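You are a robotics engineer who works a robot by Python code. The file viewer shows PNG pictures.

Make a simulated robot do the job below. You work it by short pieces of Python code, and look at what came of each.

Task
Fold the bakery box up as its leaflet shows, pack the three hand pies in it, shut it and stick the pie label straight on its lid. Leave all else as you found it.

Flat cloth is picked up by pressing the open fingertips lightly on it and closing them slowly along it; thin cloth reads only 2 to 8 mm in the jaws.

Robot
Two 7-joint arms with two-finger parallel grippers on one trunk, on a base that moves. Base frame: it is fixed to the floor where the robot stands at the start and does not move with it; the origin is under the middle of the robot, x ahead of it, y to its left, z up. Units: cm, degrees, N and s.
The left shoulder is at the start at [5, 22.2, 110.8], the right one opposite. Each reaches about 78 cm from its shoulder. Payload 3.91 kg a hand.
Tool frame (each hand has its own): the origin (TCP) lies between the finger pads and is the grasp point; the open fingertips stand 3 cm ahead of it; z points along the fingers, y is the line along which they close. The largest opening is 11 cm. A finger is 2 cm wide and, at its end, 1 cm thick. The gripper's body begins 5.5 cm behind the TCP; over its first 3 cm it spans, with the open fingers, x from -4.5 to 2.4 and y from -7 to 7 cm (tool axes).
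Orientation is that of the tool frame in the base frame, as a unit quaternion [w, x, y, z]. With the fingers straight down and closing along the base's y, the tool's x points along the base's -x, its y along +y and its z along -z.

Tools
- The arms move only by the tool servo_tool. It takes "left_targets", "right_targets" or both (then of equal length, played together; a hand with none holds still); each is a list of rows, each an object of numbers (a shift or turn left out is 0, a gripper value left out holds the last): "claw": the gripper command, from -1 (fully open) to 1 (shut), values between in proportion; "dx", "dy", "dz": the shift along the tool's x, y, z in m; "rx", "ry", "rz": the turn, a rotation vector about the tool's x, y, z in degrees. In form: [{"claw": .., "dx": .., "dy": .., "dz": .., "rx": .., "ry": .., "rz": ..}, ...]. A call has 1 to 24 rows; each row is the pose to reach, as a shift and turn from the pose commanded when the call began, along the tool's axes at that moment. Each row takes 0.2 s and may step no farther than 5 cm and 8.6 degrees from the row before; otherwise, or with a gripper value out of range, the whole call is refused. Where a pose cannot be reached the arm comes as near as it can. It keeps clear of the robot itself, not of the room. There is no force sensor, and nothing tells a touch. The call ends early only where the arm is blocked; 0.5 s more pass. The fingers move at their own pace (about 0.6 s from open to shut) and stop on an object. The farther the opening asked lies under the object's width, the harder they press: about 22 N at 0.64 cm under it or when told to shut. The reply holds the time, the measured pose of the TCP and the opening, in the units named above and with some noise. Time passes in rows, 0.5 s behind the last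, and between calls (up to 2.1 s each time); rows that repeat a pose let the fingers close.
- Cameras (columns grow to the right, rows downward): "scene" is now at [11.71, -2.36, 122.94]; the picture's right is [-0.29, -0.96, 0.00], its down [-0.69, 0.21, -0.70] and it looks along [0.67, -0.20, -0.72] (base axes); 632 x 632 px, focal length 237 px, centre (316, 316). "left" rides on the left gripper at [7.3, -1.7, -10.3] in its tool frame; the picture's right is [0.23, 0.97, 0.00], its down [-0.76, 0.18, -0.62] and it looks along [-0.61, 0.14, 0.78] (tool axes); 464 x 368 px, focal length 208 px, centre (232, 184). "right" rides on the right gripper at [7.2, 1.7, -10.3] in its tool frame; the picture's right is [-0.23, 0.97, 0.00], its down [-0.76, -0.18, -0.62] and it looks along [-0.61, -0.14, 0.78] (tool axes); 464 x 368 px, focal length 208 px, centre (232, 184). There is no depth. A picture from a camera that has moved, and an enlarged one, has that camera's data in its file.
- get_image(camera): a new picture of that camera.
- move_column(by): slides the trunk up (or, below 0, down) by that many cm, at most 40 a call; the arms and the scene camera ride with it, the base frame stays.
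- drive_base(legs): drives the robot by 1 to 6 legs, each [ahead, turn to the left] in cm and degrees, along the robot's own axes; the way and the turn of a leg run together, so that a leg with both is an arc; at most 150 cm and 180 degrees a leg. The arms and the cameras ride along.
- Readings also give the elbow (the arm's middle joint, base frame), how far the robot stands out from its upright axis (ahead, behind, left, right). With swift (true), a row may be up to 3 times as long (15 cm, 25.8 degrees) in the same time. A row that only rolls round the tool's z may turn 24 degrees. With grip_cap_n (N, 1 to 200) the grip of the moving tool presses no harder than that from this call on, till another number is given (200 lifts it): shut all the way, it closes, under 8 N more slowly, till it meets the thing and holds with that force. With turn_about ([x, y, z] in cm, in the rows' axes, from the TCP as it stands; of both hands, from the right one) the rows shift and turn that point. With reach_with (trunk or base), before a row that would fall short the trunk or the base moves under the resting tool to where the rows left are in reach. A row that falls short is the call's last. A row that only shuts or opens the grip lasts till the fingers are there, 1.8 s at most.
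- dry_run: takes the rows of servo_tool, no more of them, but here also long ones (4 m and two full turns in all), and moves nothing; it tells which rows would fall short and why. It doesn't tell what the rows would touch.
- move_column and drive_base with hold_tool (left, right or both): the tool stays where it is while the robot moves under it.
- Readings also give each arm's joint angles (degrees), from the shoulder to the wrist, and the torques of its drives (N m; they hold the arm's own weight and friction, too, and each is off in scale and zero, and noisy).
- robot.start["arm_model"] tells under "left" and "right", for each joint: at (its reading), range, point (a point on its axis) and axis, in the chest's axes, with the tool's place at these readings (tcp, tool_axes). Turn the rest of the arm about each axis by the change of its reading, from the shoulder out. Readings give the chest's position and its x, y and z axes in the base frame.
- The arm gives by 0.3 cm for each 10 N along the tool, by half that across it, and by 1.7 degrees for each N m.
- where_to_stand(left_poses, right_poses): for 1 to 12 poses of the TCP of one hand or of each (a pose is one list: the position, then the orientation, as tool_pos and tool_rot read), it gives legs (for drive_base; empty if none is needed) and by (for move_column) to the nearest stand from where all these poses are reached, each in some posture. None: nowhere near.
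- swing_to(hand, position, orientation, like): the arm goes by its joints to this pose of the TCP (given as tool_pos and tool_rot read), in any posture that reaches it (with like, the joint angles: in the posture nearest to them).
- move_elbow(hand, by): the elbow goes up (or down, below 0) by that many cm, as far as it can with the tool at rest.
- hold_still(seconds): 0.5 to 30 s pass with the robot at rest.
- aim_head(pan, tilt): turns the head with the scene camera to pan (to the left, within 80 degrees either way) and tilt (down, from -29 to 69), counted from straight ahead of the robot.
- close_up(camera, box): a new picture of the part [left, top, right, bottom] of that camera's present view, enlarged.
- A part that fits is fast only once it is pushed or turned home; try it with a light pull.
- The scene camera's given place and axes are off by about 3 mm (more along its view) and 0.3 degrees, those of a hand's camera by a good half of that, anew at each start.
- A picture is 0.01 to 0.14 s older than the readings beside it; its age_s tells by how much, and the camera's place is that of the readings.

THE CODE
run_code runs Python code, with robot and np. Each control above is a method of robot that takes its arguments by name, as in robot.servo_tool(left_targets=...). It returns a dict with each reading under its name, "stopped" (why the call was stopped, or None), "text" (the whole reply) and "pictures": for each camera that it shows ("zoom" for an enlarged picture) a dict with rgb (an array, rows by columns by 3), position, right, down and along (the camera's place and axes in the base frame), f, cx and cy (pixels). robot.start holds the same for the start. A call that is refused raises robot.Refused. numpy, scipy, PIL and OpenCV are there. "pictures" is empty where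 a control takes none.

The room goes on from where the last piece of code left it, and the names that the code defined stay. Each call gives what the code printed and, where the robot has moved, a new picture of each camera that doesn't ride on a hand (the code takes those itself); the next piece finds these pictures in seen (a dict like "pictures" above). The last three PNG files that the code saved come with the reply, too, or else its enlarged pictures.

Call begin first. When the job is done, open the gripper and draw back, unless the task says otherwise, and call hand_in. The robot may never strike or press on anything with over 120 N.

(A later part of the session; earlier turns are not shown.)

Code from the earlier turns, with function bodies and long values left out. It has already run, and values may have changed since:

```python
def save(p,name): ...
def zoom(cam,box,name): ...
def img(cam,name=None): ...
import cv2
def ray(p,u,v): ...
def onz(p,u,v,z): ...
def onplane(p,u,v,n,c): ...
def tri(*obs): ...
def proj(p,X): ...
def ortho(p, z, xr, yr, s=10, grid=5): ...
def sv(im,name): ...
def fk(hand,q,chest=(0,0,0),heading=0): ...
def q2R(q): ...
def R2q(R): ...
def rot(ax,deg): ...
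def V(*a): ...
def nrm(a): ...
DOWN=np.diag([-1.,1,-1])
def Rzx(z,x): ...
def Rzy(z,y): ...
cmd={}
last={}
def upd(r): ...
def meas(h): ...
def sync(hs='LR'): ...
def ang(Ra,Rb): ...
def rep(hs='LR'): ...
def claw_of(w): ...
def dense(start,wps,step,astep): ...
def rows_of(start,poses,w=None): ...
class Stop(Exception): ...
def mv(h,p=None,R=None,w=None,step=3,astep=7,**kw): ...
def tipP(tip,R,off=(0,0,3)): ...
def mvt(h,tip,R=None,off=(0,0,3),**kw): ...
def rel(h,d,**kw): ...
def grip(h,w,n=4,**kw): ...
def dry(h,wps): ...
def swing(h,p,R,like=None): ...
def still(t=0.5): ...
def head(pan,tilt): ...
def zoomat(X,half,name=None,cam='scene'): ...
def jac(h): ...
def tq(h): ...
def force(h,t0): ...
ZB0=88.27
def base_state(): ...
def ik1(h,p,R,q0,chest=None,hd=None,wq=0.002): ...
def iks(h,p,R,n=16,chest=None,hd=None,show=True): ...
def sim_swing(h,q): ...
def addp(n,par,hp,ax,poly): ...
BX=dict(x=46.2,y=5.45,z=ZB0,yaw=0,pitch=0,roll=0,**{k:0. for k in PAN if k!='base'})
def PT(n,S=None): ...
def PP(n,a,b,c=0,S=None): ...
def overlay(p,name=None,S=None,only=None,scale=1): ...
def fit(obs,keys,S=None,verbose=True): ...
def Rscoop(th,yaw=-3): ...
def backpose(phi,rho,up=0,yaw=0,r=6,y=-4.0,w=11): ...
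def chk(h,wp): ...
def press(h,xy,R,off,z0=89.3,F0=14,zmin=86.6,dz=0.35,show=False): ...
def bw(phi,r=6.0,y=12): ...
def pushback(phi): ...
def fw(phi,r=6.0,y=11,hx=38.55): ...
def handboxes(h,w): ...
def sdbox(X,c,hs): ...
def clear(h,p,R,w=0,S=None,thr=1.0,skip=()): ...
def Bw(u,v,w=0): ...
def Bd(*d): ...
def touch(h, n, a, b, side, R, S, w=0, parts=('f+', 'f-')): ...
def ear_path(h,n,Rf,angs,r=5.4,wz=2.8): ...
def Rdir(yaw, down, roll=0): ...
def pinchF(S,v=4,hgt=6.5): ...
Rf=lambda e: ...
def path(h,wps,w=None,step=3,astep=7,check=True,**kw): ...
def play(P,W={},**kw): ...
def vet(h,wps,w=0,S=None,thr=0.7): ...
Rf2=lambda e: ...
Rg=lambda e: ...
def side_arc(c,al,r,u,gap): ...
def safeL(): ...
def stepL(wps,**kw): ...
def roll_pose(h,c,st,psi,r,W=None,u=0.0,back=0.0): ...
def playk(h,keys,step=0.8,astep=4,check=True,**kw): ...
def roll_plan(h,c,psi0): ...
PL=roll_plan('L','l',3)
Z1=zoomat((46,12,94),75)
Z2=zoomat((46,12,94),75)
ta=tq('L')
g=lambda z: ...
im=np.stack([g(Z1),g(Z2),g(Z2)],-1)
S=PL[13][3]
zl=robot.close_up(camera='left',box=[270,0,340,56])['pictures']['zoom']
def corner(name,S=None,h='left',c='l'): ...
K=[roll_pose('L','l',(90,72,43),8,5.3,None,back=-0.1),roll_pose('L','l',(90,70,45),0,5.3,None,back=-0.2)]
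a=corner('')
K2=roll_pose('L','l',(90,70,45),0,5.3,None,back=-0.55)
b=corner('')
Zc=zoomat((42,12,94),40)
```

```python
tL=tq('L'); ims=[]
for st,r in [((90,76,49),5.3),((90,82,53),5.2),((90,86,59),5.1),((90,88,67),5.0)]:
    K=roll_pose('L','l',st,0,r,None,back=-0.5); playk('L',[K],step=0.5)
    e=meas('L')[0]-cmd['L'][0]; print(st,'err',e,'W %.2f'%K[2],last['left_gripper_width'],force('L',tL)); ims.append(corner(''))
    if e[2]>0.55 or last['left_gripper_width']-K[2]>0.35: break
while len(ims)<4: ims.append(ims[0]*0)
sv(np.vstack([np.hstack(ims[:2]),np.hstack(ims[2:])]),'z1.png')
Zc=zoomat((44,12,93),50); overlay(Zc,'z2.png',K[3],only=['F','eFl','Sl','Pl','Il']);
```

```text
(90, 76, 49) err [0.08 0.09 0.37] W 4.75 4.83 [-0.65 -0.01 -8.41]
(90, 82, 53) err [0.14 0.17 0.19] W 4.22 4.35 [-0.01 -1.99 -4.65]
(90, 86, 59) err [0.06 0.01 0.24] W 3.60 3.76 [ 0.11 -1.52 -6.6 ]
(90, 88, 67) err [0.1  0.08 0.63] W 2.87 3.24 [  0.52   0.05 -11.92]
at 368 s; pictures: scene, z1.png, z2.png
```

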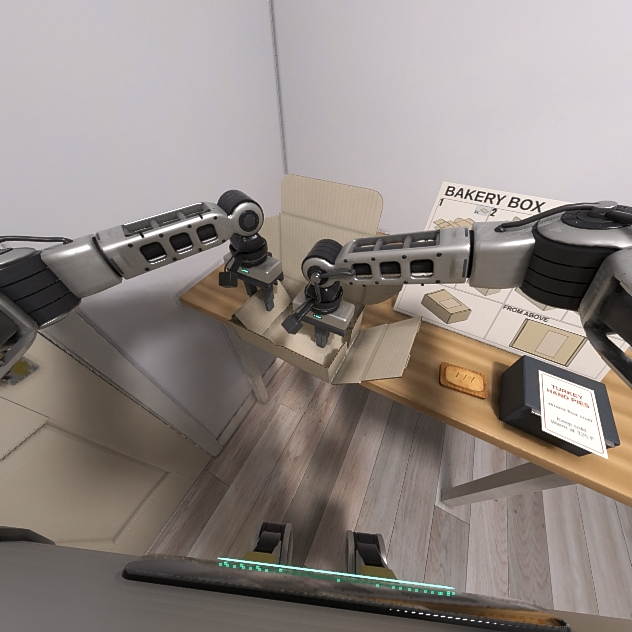

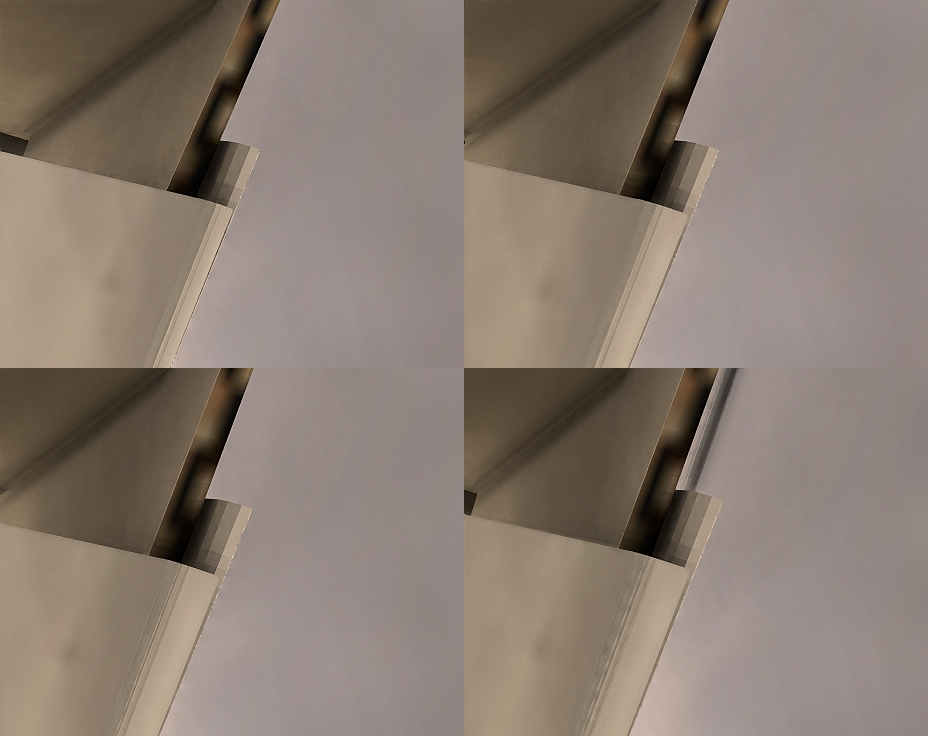

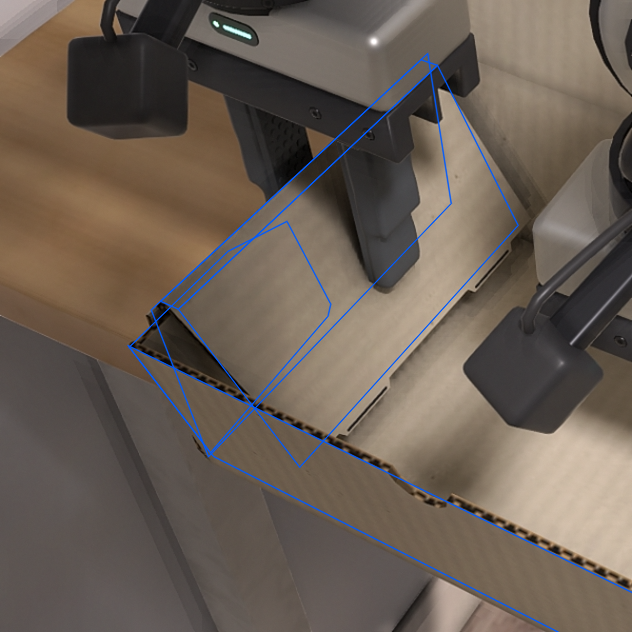

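```python
ims=[]; Rv=cmd['L'][1]
def pinch_at(c,W,wtip,vo=11.7,u=0,R=None):
    s=1 if c=='l' else -1
    return Bw(u,s*(vo-W/2),wtip+3),PT('base')[0]@DOWN if R is None else R,W
print(PT('base')[0].T@(cmd['L'][0]-Bw(0,0,0)))
for W,wt in [(2.45,3.9),(2.0,3.8),(1.55,3.7),(1.1,3.7)]:
    K=pinch_at('l',W,wt); playk('L',[K],step=0.5); still(0.5)
    e=meas('L')[0]-cmd['L'][0]; print('err',e,'W %.2f'%K[2],last['left_gripper_width'],force('L',tL)); ims.append(corner(''))
    if e[2]>0.9 or last['left_gripper_width']-K[2]>0.75: break
while len(ims)<4: ims.append(ims[0]*0)
sv(np.vstack([np.hstack(ims[:2]),np.hstack(ims[2:])]),'z1.png')
Zc=zoomat((44,12,93),50,'z2.png'); img('left','z3.png');
```

```text
[ 0.   10.26  7.  ]
err [ 0.06 -0.04  0.58] W 2.45 2.9 [  1.21   0.54 -10.59]
err [0.15 0.02 0.53] W 2.00 2.49 [  0.29  -0.66 -10.19]
err [0.19 0.17 0.53] W 1.55 2.11 [ 0.92 -0.18 -8.81]
err [0.17 0.09 0.26] W 1.10 1.33 [-1.04 -0.51 -4.  ]
at 373 s; pictures: scene, z1.png, z2.png, z3.png
```

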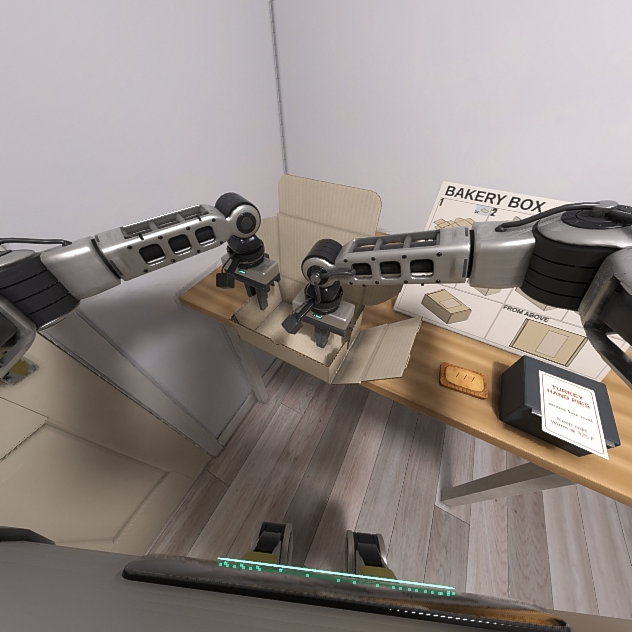

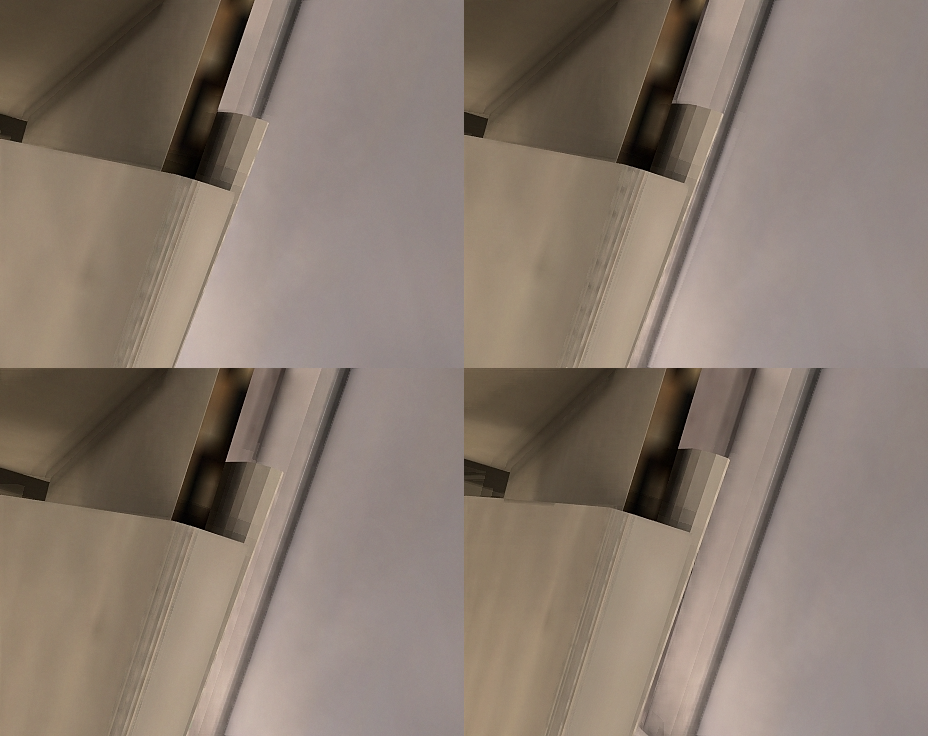

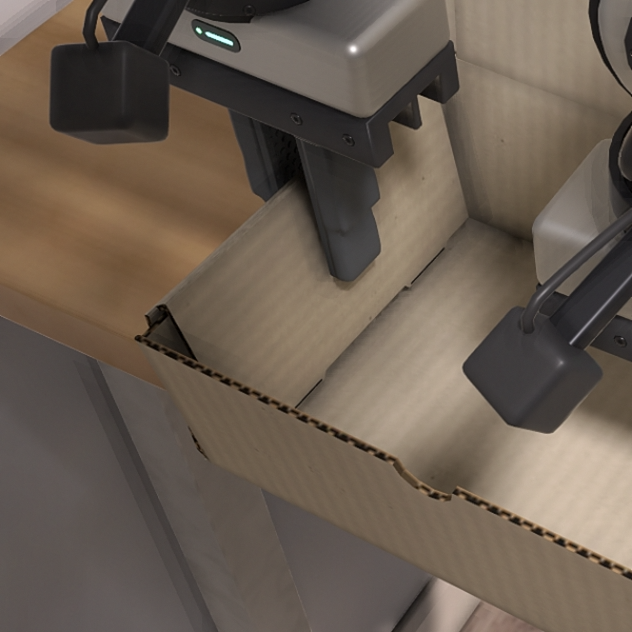

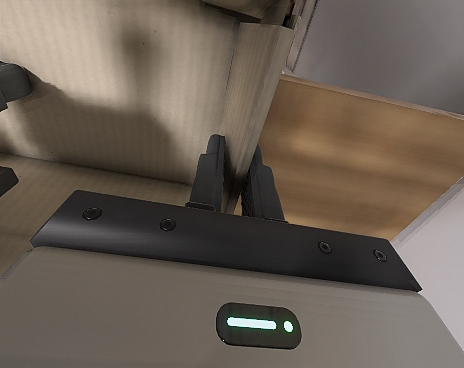

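```python
playk('L',[(Bw(0,11.4,6.7),Rv,0.0)]); grip('L',0,3); rep('L')
Za=zoomat(Bw(0,11,0.5),36,'z1.png')
playk('L',[(Bw(0,11.4,6.7),Rv,1.7)]); still(0.5); rep('L')
Zb=zoomat(Bw(0,11,0.5),36,'z2.png'); sv(corner(''),'z3.png')
```

```text
L tcp [47.42 13.92 95.22] err [0.01 0.1  0.25] ang 0.2 w 0.85 elb [20.62, 24.28, 114.05] q [72, 34, -76, 82, 74, -91, 22]
L tcp [47.39 13.76 94.97] err [-0.02 -0.06  0.  ] ang 0.2 w 1.78 elb [20.42, 24.02, 113.93] q [72, 34, -76, 82, 74, -90, 22]
at 376 s; pictures: scene, z1.png, z2.png, z3.png
```

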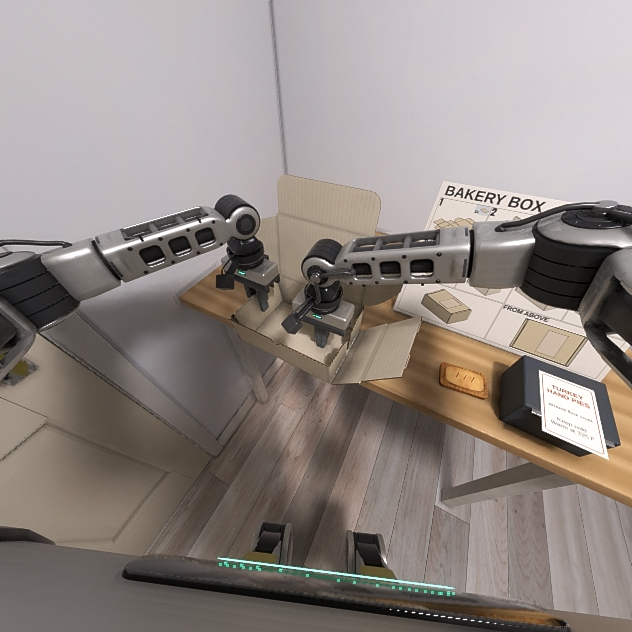

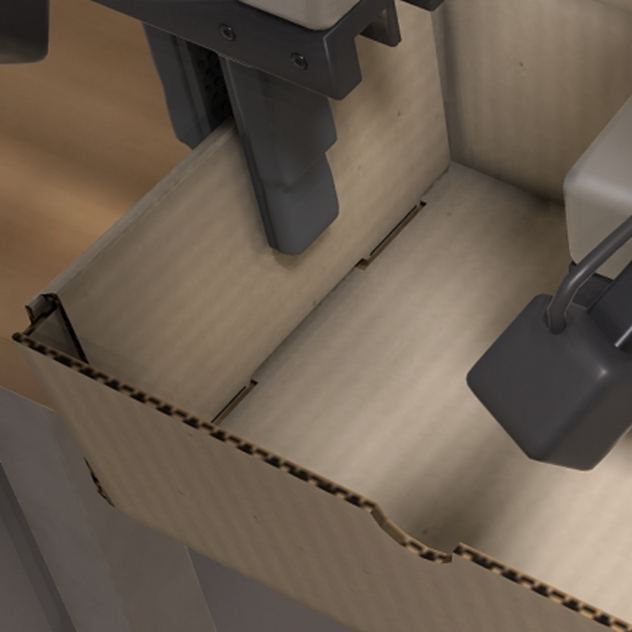

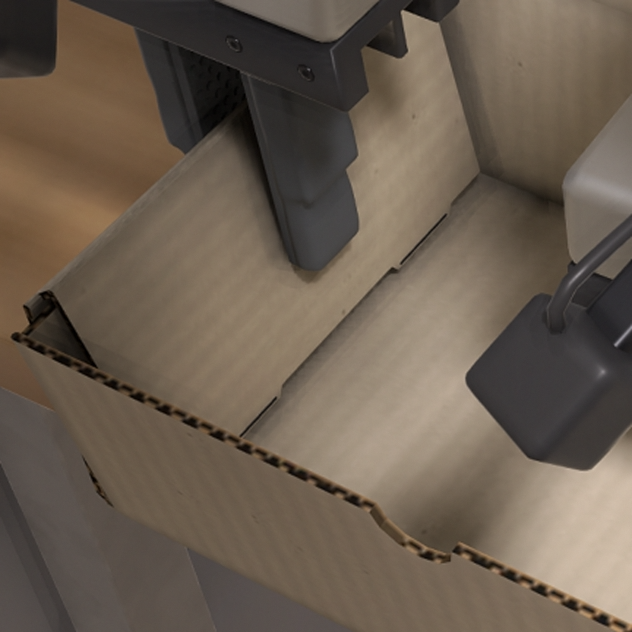

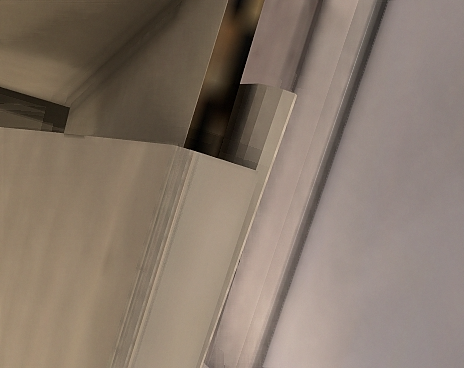

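```python
def toB(X): R,t=PT('base'); return R.T@(np.array(X)-t)
def on_v(p,u,v_,vv):
    R,t=PT('base'); n=R[:,1]; return toB(onplane(p,u,v_,n,n@t+vv))
for uv in [(362,266),(425,204),(257,382)]: print('slot',toB(onz(Za,*uv,ZB0)))
for vv in (9.7,9.95,10.2): print(vv,[on_v(Zb,*uv,vv) for uv in [(481,173),(398,270),(448,216),(340,330)]])
for vv in (11.0,11.3): print('squeezed',vv,[on_v(Za,*uv,vv) for uv in [(451,162),(310,318)]])
Zc=zoomat(Bw(3.5,10.5,0.3),20,'z1.png')
p=img('left'); u,v=proj(p,Bw(-4.1,10.3,0.3)); print(u,v)
z=robot.close_up(camera='left',box=[int(u-45),max(0,int(v-40)),int(u+45),max(0,int(v-40))+72])['pictures']['zoom']; sv(np.clip(z['rgb']*1.6,0,255),'z2.png')
```

```text
slot [ 2.51 11.33  0.  ]
slot [ 5.57 11.22  0.  ]
slot [-2.61 11.21  0.  ]
9.7 [array([6.64, 9.7 , 1.15]), array([2.32, 9.7 , 0.86]), array([4.85, 9.7 , 0.87]), array([-0.45,  9.7 ,  0.94])]
9.95 [array([6.93, 9.95, 0.78]), array([2.58, 9.95, 0.49]), array([5.13, 9.95, 0.5 ]), array([-0.21,  9.95,  0.57])]
10.2 [array([ 7.23, 10.2 ,  0.41]), array([ 2.84, 10.2 ,  0.12]), array([ 5.41, 10.2 ,  0.13]), array([ 0.03, 10.2 ,  0.2 ])]
squeezed 11.0 [array([ 6.8 , 11.  ,  0.85]), array([-0.29, 11.  ,  0.58])]
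squeezed 11.3 [array([ 7.14, 11.3 ,  0.42]), array([-0.02, 11.3 ,  0.15])]
231.32624185434543 75.80758671857353
at 376 s; pictures: z1.png, z2.png
```

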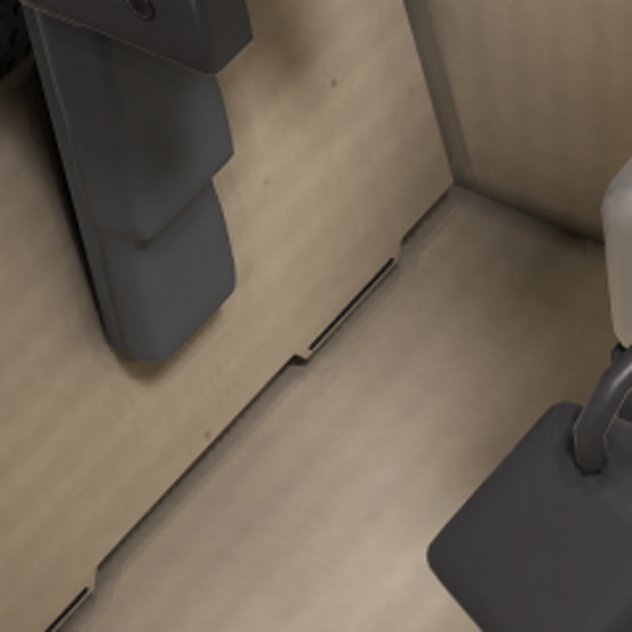

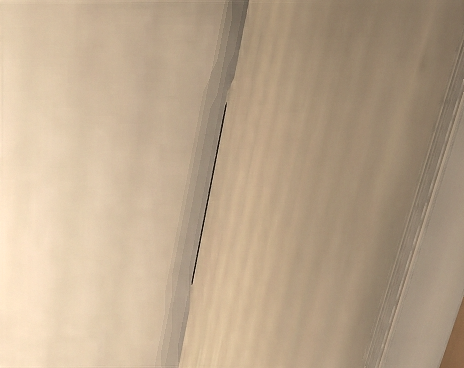

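```python
def tilt_pinch(c,psi,W,wtip,vo=11.9,u=0):
    # outer pad plane passes through the wall's top outer corner (vo,8.2); inner fingertip at height wtip
    s=1 if c=='l' else -1; Rb=PT('base')[0]; R=Rb@rot('x',-s*psi)@DOWN
    q=Bw(u,s*vo,8.2)-R[:,1]*s*W      # point on the inner pad plane
    k=(Bw(0,0,wtip)[2]-q[2])/R[2,2]; tip=q+R[:,2]*k
    return tip+R[:,1]*s*W/2-R[:,2]*3,R,W
playk('L',[tilt_pinch('l',-4,2.1,3.4),tilt_pinch('l',-8,2.4,3.0)]); rep('L'); tL=tq('L')
playk('L',[tilt_pinch('l',-8,1.8,3.0),tilt_pinch('l',-8,1.2,3.0)]); still(0.5); rep('L')
ims=[zoomat(Bw(3.5,10.5,0.3),20)['rgb']]
for dz in (0.5,0.5,0.5):
    rel('L',(0,0,-dz)); print(meas('L')[0]-cmd['L'][0],last['left_gripper_width'],force('L',tL)); ims.append(zoomat(Bw(3.5,10.5,0.3),20)['rgb'])
sv(cv2.resize(np.vstack([np.hstack(ims[:2]),np.hstack(ims[2:])]).astype('uint8'),None,fx=.75,fy=.75,interpolation=cv2.INTER_AREA),'z1.png'); sv(corner(''),'z2.png')
```

```text
L tcp [47.47 13.35 94.53] err [ 0.07 -0.05  0.12] ang 0.4 w 2.46 elb [21.35, 23.31, 114.37] q [72, 31, -80, 84, 68, -93, 27]
L tcp [47.54 13.88 94.33] err [ 0.12 -0.13  0.01] ang 0.8 w 1.42 elb [21.17, 23.66, 113.99] q [72, 32, -80, 84, 68, -92, 26]
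[ 0.12 -0.13  0.51] 1.42 [ 0.35  4.46 -9.67]
[ 0.09 -0.18  0.63] 1.45 [  0.35   3.35 -11.47]
[ 0.11 -0.21  0.76] 1.5 [  1.61   1.36 -13.4 ]
at 380 s; pictures: scene, z1.png, z2.png
```

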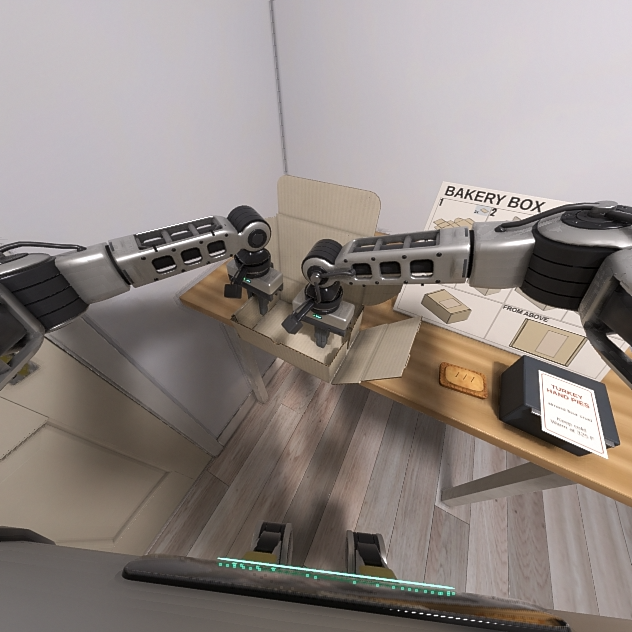

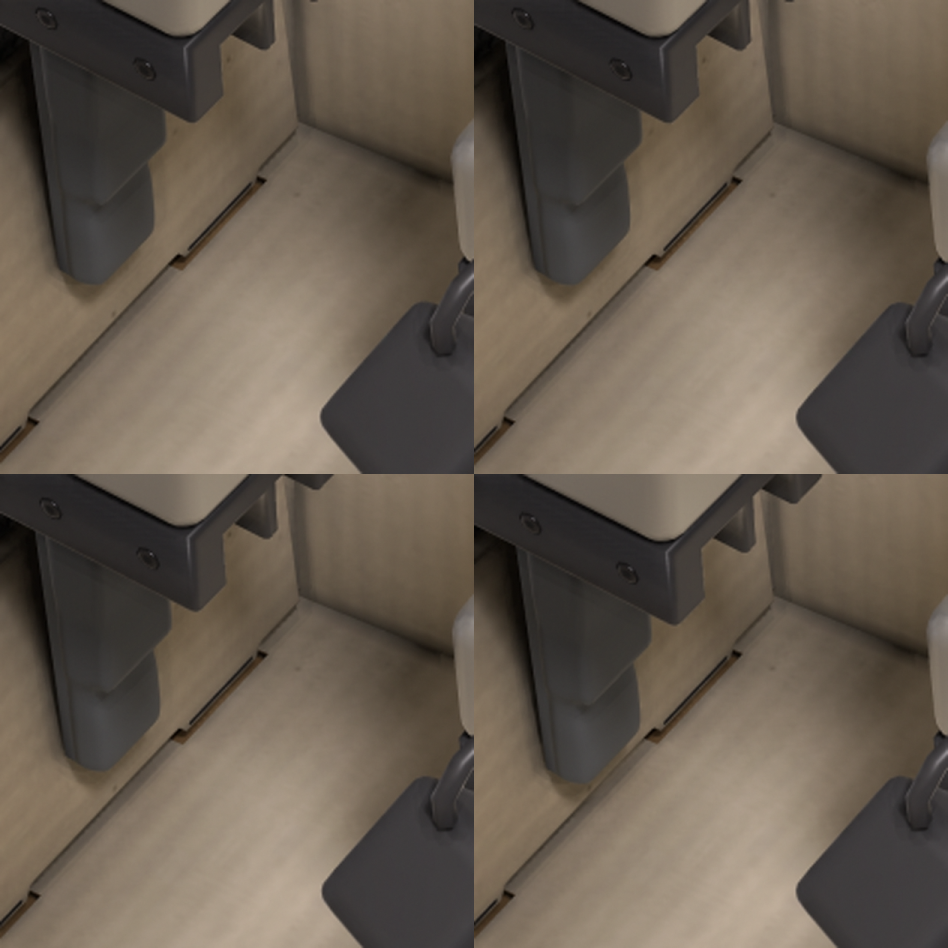

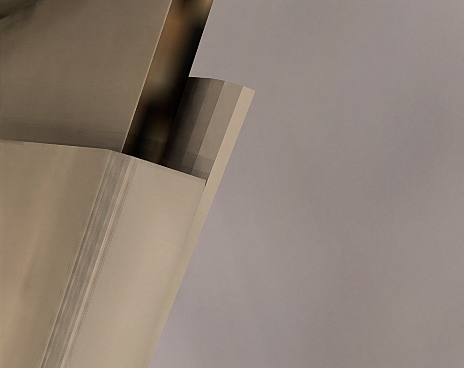

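```python
def palm_pose(c,psi,pitch,W,wpalm,vo=11.95,upalm=-2.0):
    # palm edge (tool x=2.4,z=-5.5) at height wpalm over the spine; outer pad plane through (vo,8.2)
    s=1 if c=='l' else -1; Rb=PT('base')[0]; R=Rb@rot('x',-s*psi)@rot('y',-pitch)@DOWN
    q=Bw(upalm,s*vo,8.2)+V(0,0,wpalm-8.2)
    return q-R@V(2.4,s*W/2,-5.5),R,W
for wp_ in (10.5,8.7,8.2):
    p,R,W=palm_pose('l',-4,22,2.1,wp_); print(toB(p),toB(p+R@V(0,-W/2,3)),clear('L',p,R,W,dict(BX,Sl=90,Pl=70,Il=104,F=82),thr=0.8))
playk('L',[tilt_pinch('l',-7,2.2,2.4)])
playk('L',[palm_pose('l',-4,11,2.1,11,upalm=-2.2),palm_pose('l',-4,22,2.1,9.6)]); rep('L'); tL=tq('L')
ims=[]
for wp_ in (9.2,8.8,8.4,8.1):
    playk('L',[palm_pose('l',-4,22,2.1,wp_)]); F=force('L',tL); print(wp_,meas('L')[0]-cmd['L'][0],last['left_gripper_width'],F)
    if F[2]<-11: break
Zc=zoomat(Bw(0,10.5,4),50,'z1.png'); sv(corner(''),'z2.png'); img('left','z3.png');
```

```text
[ 2.29 11.2   6.24] [ 3.41 10.34  3.39] [('f+', 'eBl', 0.7), ('f+up', 'eBl', 0.7), ('f+', 'Sl', 0.1), ('f+up', 'Sl', -0.1), ('f+up', 'Pl', -0.0), ('f-', 'Il', 0.0), ('f-up', 'Il', 0.3)]
[ 2.29 11.2   4.44] [ 3.41 10.34  1.59] [('f+', 'eBl', 0.7), ('f+up', 'eBl', 0.6), ('f+', 'Sl', 0.1), ('f+up', 'Sl', -0.2), ('body', 'Sl', 0.4), ('f+up', 'Pl', -0.1), ('body', 'Pl', -0.1), ('f-', 'Il', -0.2), ('f-up', 'Il', 0.1), ('body', 'Il', 0.0)]
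[ 2.29 11.2   3.94] [ 3.41 10.34  1.09] [('f-', 'base', 0.7), ('cam', 'F', 0.5), ('body', 'eFl', 0.6), ('f+', 'eBl', 0.7), ('f+up', 'eBl', 0.6), ('f+', 'Sl', 0.1), ('f+up', 'Sl', -0.2), ('body', 'Sl', -0.1), ('f+up', 'Pl', -0.2), ('body', 'Pl', -0.5), ('cam', 'Pl', 0.7), ('f+up', 'Il', 0.8), ('f-', 'Il', -0.2), ('f-up', 'Il', 0.0), ('body', 'Il', -0.4), ('cam', 'Il', 0.8)]
L tcp [49.78 13.5  93.74] err [ 0.09 -0.01  0.13] ang 0.3 w 2.19 elb [16.94, 25.93, 112.46] q [66, 40, -77, 95, 58, -71, 30]
9.2 [-0.16 -0.08  0.04] 2.19 [-0.56 -0.37  0.72]
8.8 [ 0.05 -0.01  0.02] 2.19 [ 1.43 -1.05 -0.96]
8.4 [-0.02  0.21  0.07] 2.19 [ 1.84 -0.99 -1.09]
8.1 [-0.03  0.11  0.11] 2.19 [-0.29 -0.03 -3.06]
at 385 s; pictures: scene, z1.png, z2.png, z3.png
```

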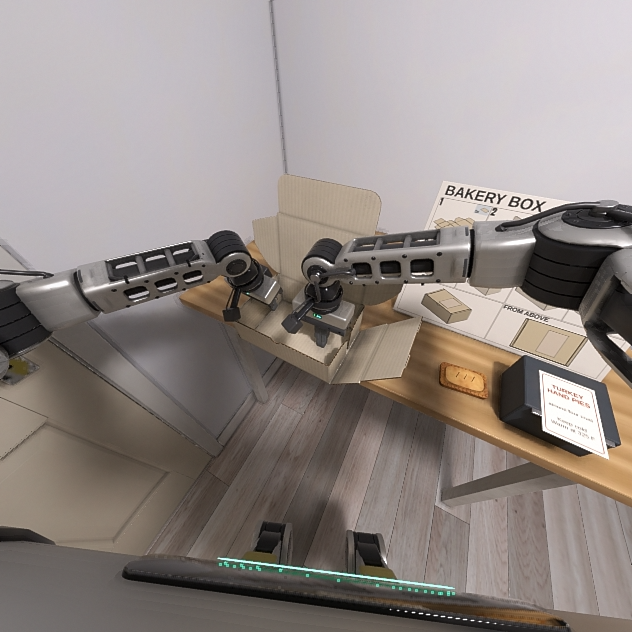

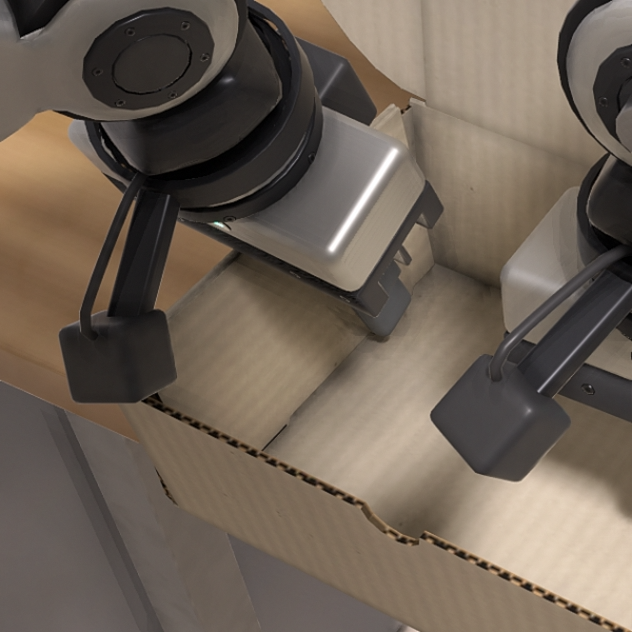

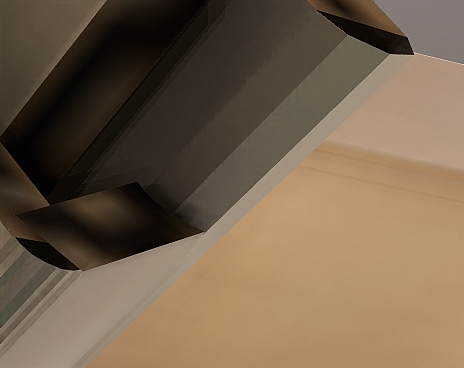

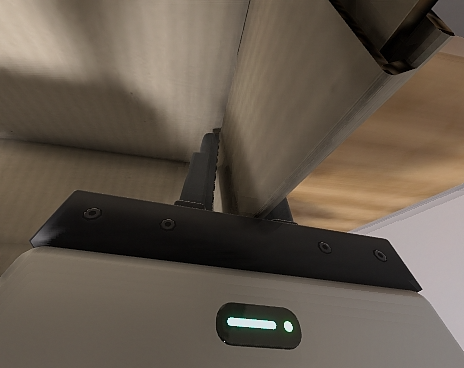

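```python
def tabs(c='l',u=-3.5): 
    s=1 if c=='l' else -1; return zoomat(Bw(0,s*10.5,0.3),30)['rgb']
def mont(ims,name,cols=2,f=0.75):
    ims=[np.asarray(a).astype('uint8') for a in ims]
    while len(ims)%cols: ims.append(ims[0]*0)
    sv(cv2.resize(np.vstack([np.hstack(ims[i:i+cols]) for i in range(0,len(ims),cols)]),None,fx=f,fy=f,interpolation=cv2.INTER_AREA),name)
ims=[];hc=[]
def stp(W,wp_):
    playk('L',[palm_pose('l',-4,22,W,wp_)]); F=force('L',tL); print(W,wp_,meas('L')[0]-cmd['L'][0],last['left_gripper_width'],F); ims.append(tabs()); hc.append(img('left')['rgb']); return F
stp(2.1,7.6); stp(1.7,7.6); stp(1.3,7.6); stp(0.9,7.6)
mont(ims,'z1.png'); mont(hc,'z2.png',f=1)
```

```text
2.1 7.6 [0.05 0.12 0.53] 2.19 [-0.4  -0.76 -8.37]
1.7 7.6 [-0.09  0.02  0.46] 1.83 [ 1.2   0.32 -7.02]
1.3 7.6 [0.   0.02 0.46] 1.09 [  3.02  -0.54 -10.09]
0.9 7.6 [-0.01 -0.17  0.43] 1.13 [ 2.65  1.65 -7.22]
at 388 s; pictures: scene, z1.png, z2.png
```

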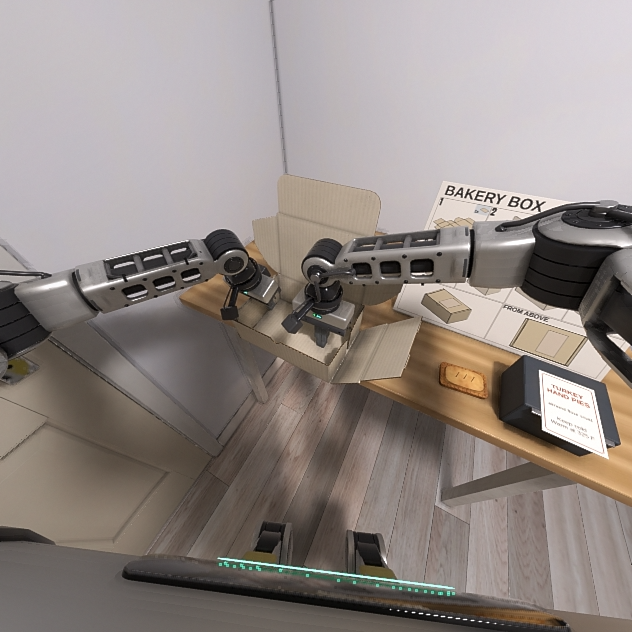

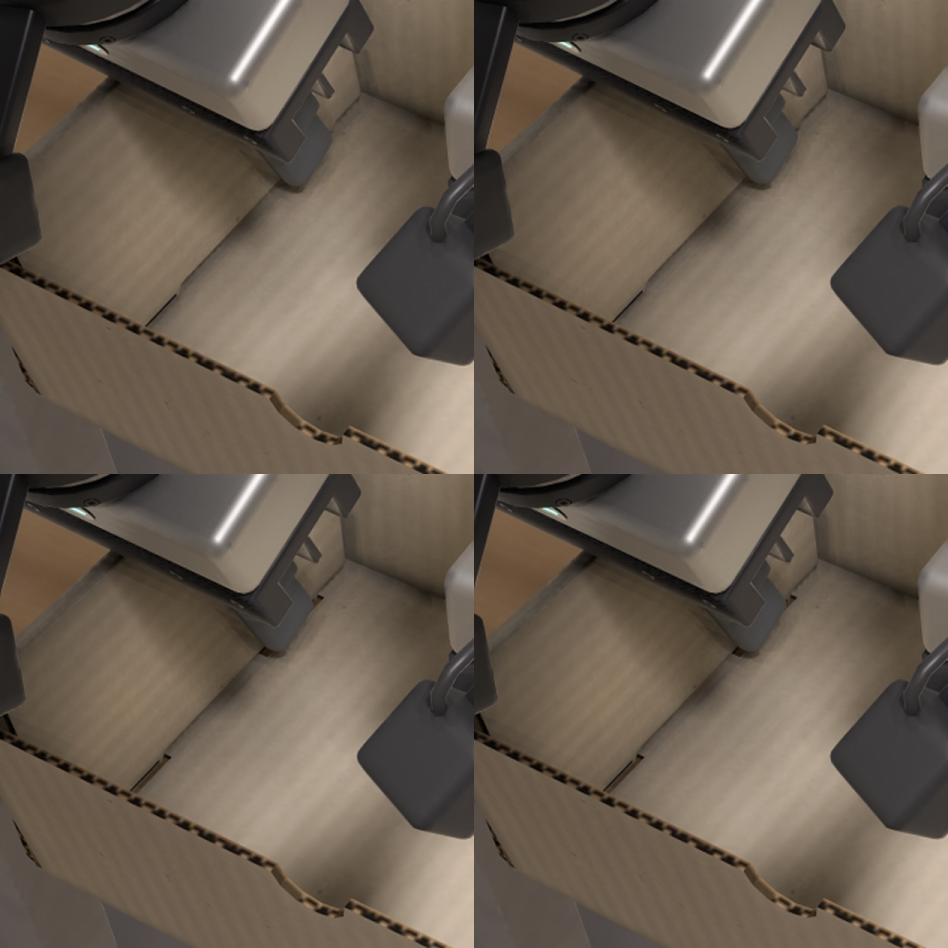

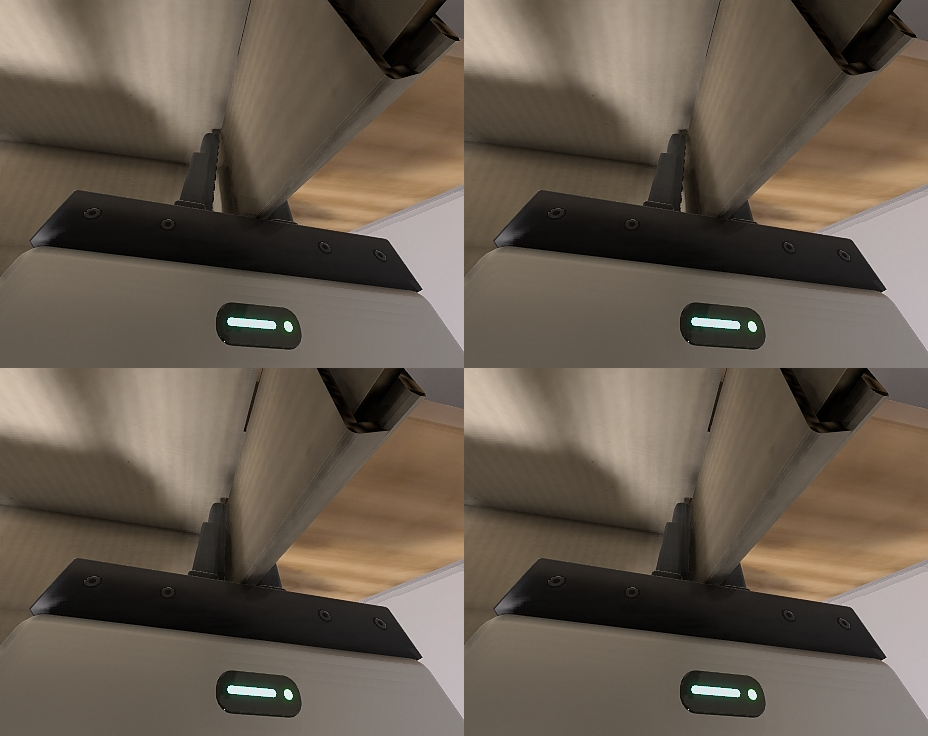

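```python
ims=[];hc=[]
stp(1.3,7.1); stp(1.3,6.6)
z=robot.close_up(camera='left',box=[205,0,295,72])['pictures']['zoom']; sv(np.clip(z['rgb']*1.7,0,255),'z3.png')
stp(2.0,6.6); stp(2.0,8.6)
mont(ims,'z1.png'); mont(hc,'z2.png',f=1)
```

```text
1.3 7.1 [-0.03  0.08  0.79] 1.36 [  7.74  -1.37 -15.71]
1.3 6.6 [-0.04  0.04  1.16] 1.35 [  7.19  -1.77 -21.12]
2.0 6.6 [-0.05  0.28  1.03] 1.94 [  5.64  -5.27 -21.23]
2.0 8.6 [0.01 0.07 0.18] 1.94 [-0.33 -0.88  0.33]
at 392 s; pictures: scene, z3.png, z1.png, z2.png
```

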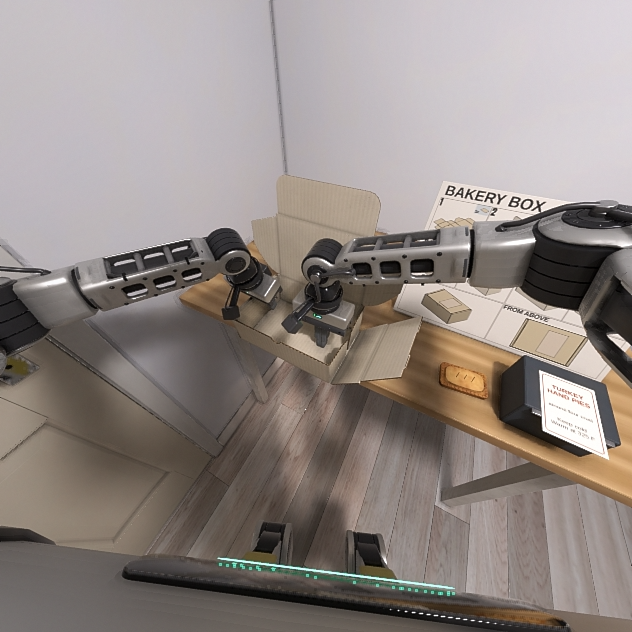

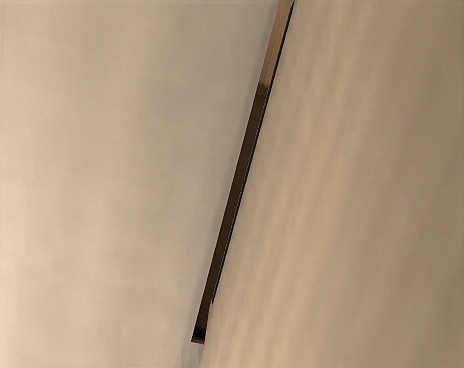

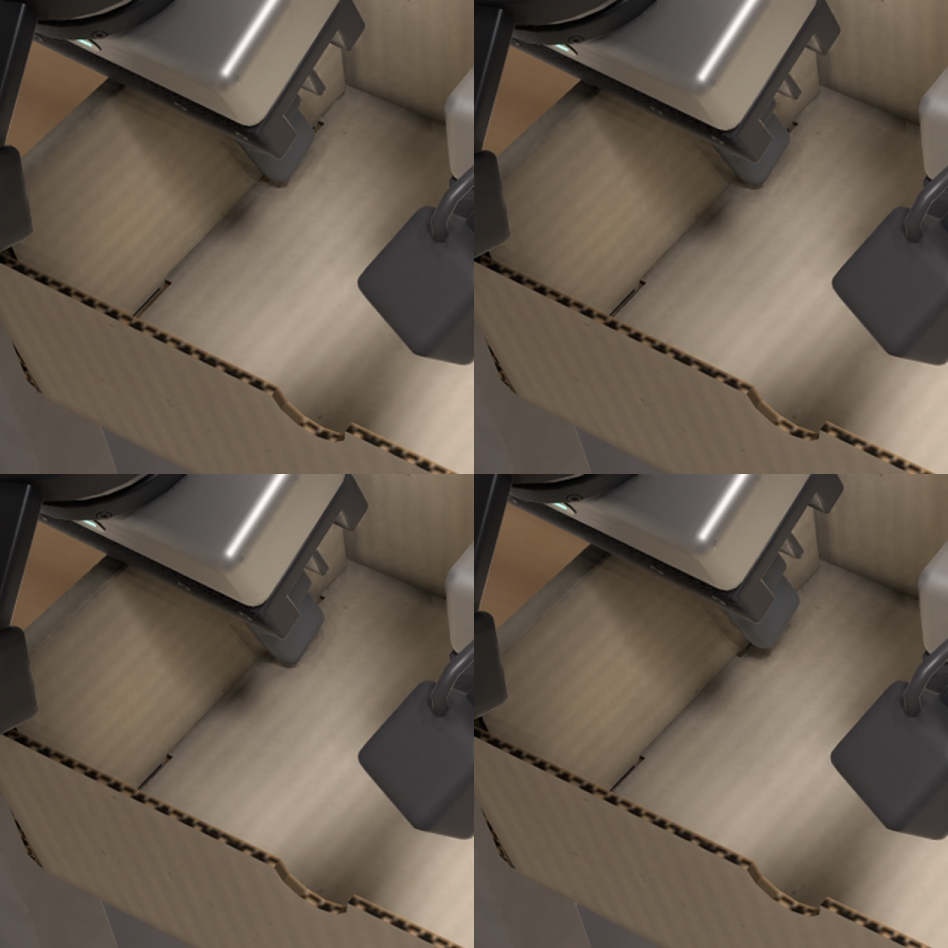

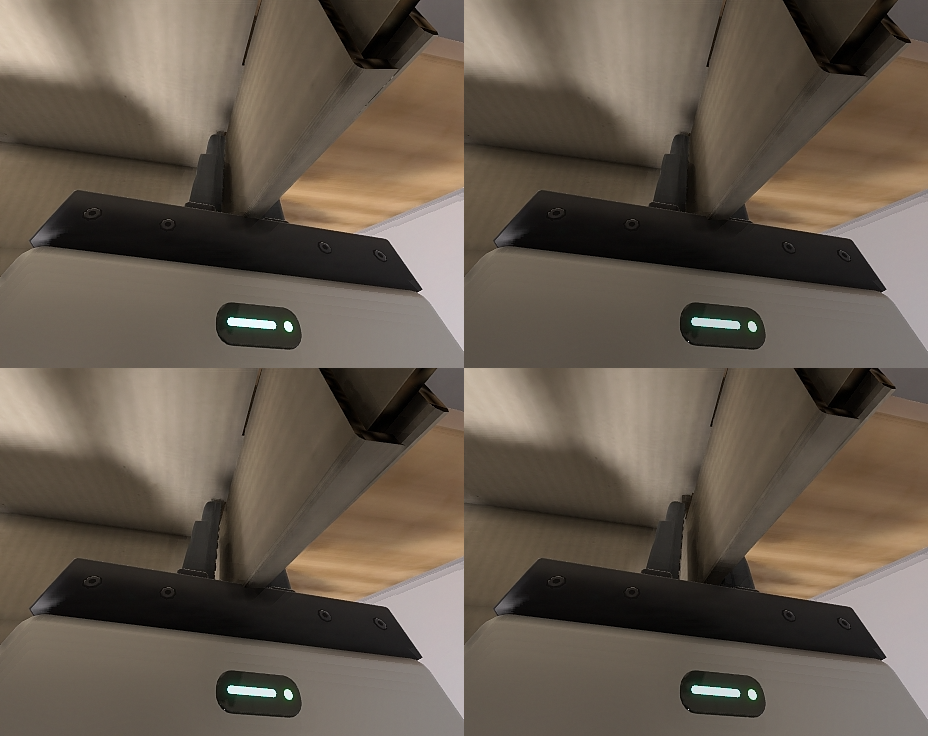

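```python
p,R,W=palm_pose('l',-4,22,2.0,9.5); playk('L',[(p,R,2.0),(p,R,3.5)]); 
Za=zoomat(Bw(0,10.5,2),36,'z1.png')
playk('L',[(p+V(-2,0,8),R,3.5)],step=1.5); rep('L')
Zb=zoomat(Bw(0,10.5,2),42,'z2.png'); img('left','z3.png');
```

```text
L tcp [ 47.66  13.42 101.43] err [-0.03 -0.14 -0.08] ang 0.3 w 3.47 elb [16.32, 27.02, 115.74] q [73, 45, -73, 104, 64, -80, 32]
at 395 s; pictures: scene, z1.png, z2.png, z3.png
```

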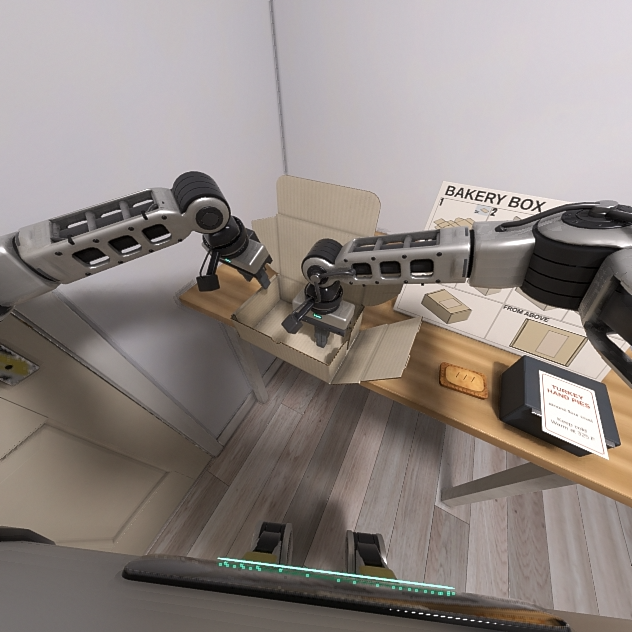

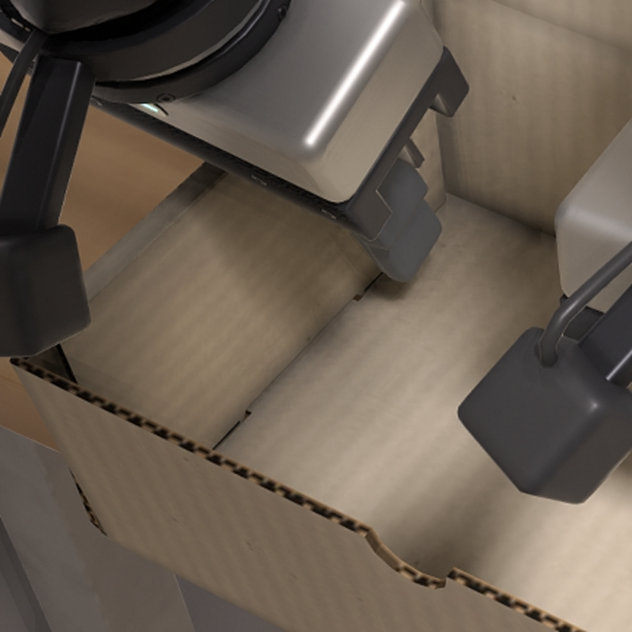

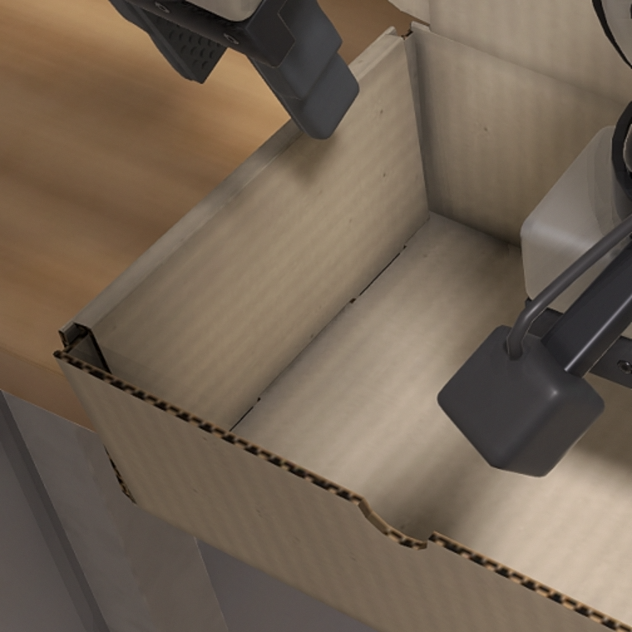

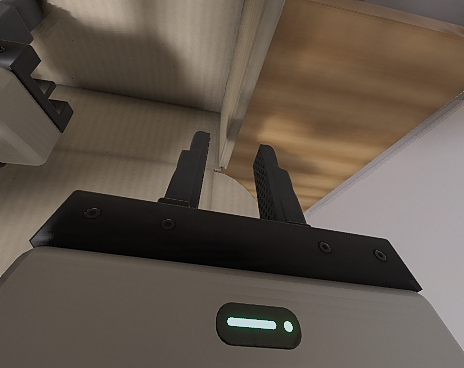

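```python
BX.update(Sl=90,Pl=85,Il=95,eFl=90,eBl=90,F=84,B=84)
Rd=PT('base')[0]@DOWN
Z0=zoomat(Bw(3.5,10.5,0.3),20)
playk('L',[(Bw(0,11.3,14),Rd,0)],step=2); 
def press_down(h,pt,R,ws,Fmax=30,off=(0,0,3)):
    mvt(h,pt+V(0,0,ws[0]),R,off,step=1.5); t=tq(h)
    for w in ws[1:]:
        mvt(h,pt+V(0,0,w),R,off); F=force(h,t); p,Rm=meas(h); print('cmd %.1f'%w,'tip',(p+Rm@np.array(off)-pt),'F',F)
        if F[2]<-Fmax: break
    return t
press_down('L',Bw(0,11.3,0),Rd,[9.4,8.8,8.4,8.0,7.6,7.2,6.8,6.5])
Za=zoomat(Bw(3.5,10.5,0.3),20)
mvt('L',Bw(0,11.3,12),Rd,step=1)
Zb=zoomat(Bw(3.5,10.5,0.3),20); mont([Z0['rgb'],Za['rgb'],Zb['rgb']],'z1.png',3,0.7); sv(corner(''),'z2.png')
```

```text
cmd 8.8 tip [0.08 0.07 8.85] F [ 0.27  0.58 -0.95]
cmd 8.4 tip [0.1  0.07 8.38] F [0.07 0.35 0.77]
cmd 8.0 tip [0.05 0.07 8.09] F [-1.98  0.48  0.54]
cmd 7.6 tip [0.06 0.07 8.04] F [ 1.81  0.25 -6.47]
cmd 7.2 tip [-0.02 -0.04  7.92] F [  4.61  -0.03 -14.28]
cmd 6.8 tip [-0.02 -0.07  7.9 ] F [  5.48  -0.25 -19.9 ]
cmd 6.5 tip [-0.02 -0.08  7.88] F [  4.36   1.22 -24.37]
at 403 s; pictures: scene, z1.png, z2.png
```

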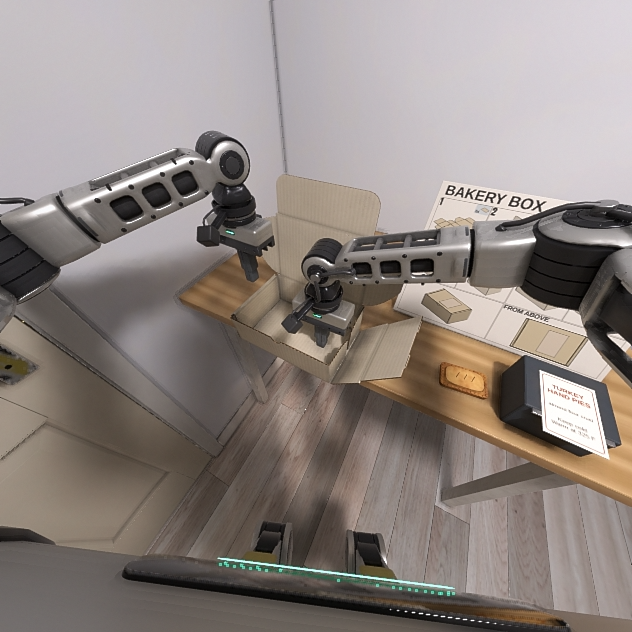

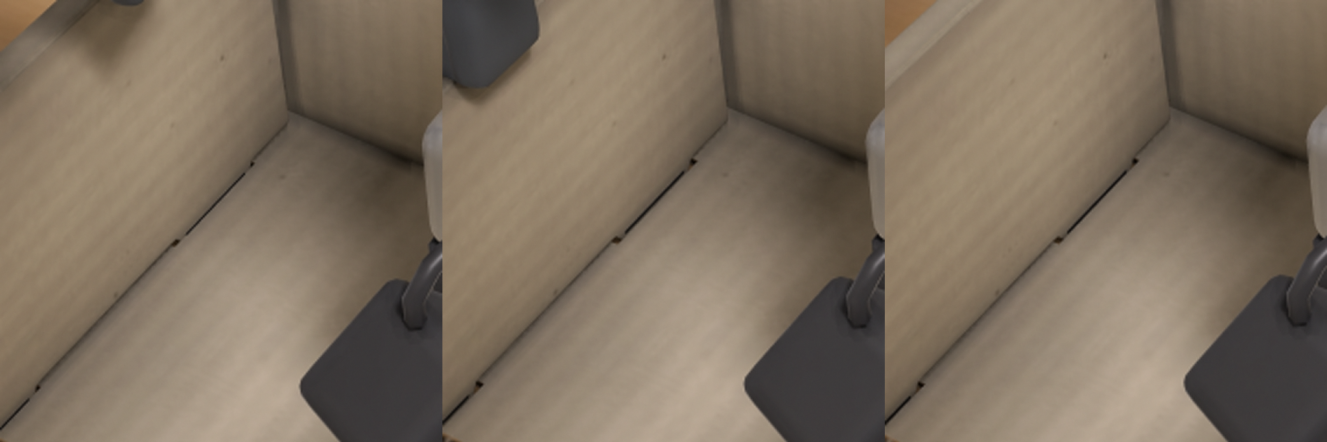

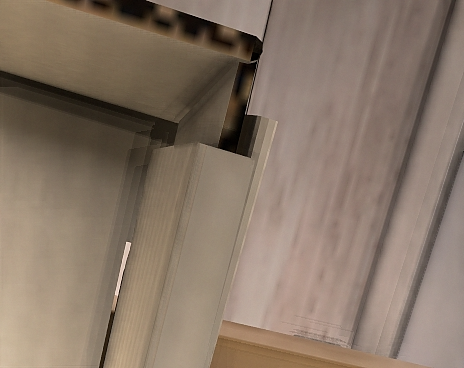

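```python
mvt('R',(46.6,-3.2,91),DOWN,step=1.5); path('R',[((46,-4,106),DOWN),((45,-16,108),DOWN)]); rep('R')
mv('L',(44,16,108),Rd)
Z2=zoomat((46,0,94),125); overlay(Z2,'z1.png'); save(Z2,'z2.png')
```

```text
R tcp [ 45.11 -16.03 107.98] err [ 0.11 -0.03 -0.02] ang 0.6 w 0.0 elb [48.26, -45.02, 128.0] q [105, 34, -96, 113, -77, 87, -80]
at 408 s; pictures: scene, z1.png, z2.png
```

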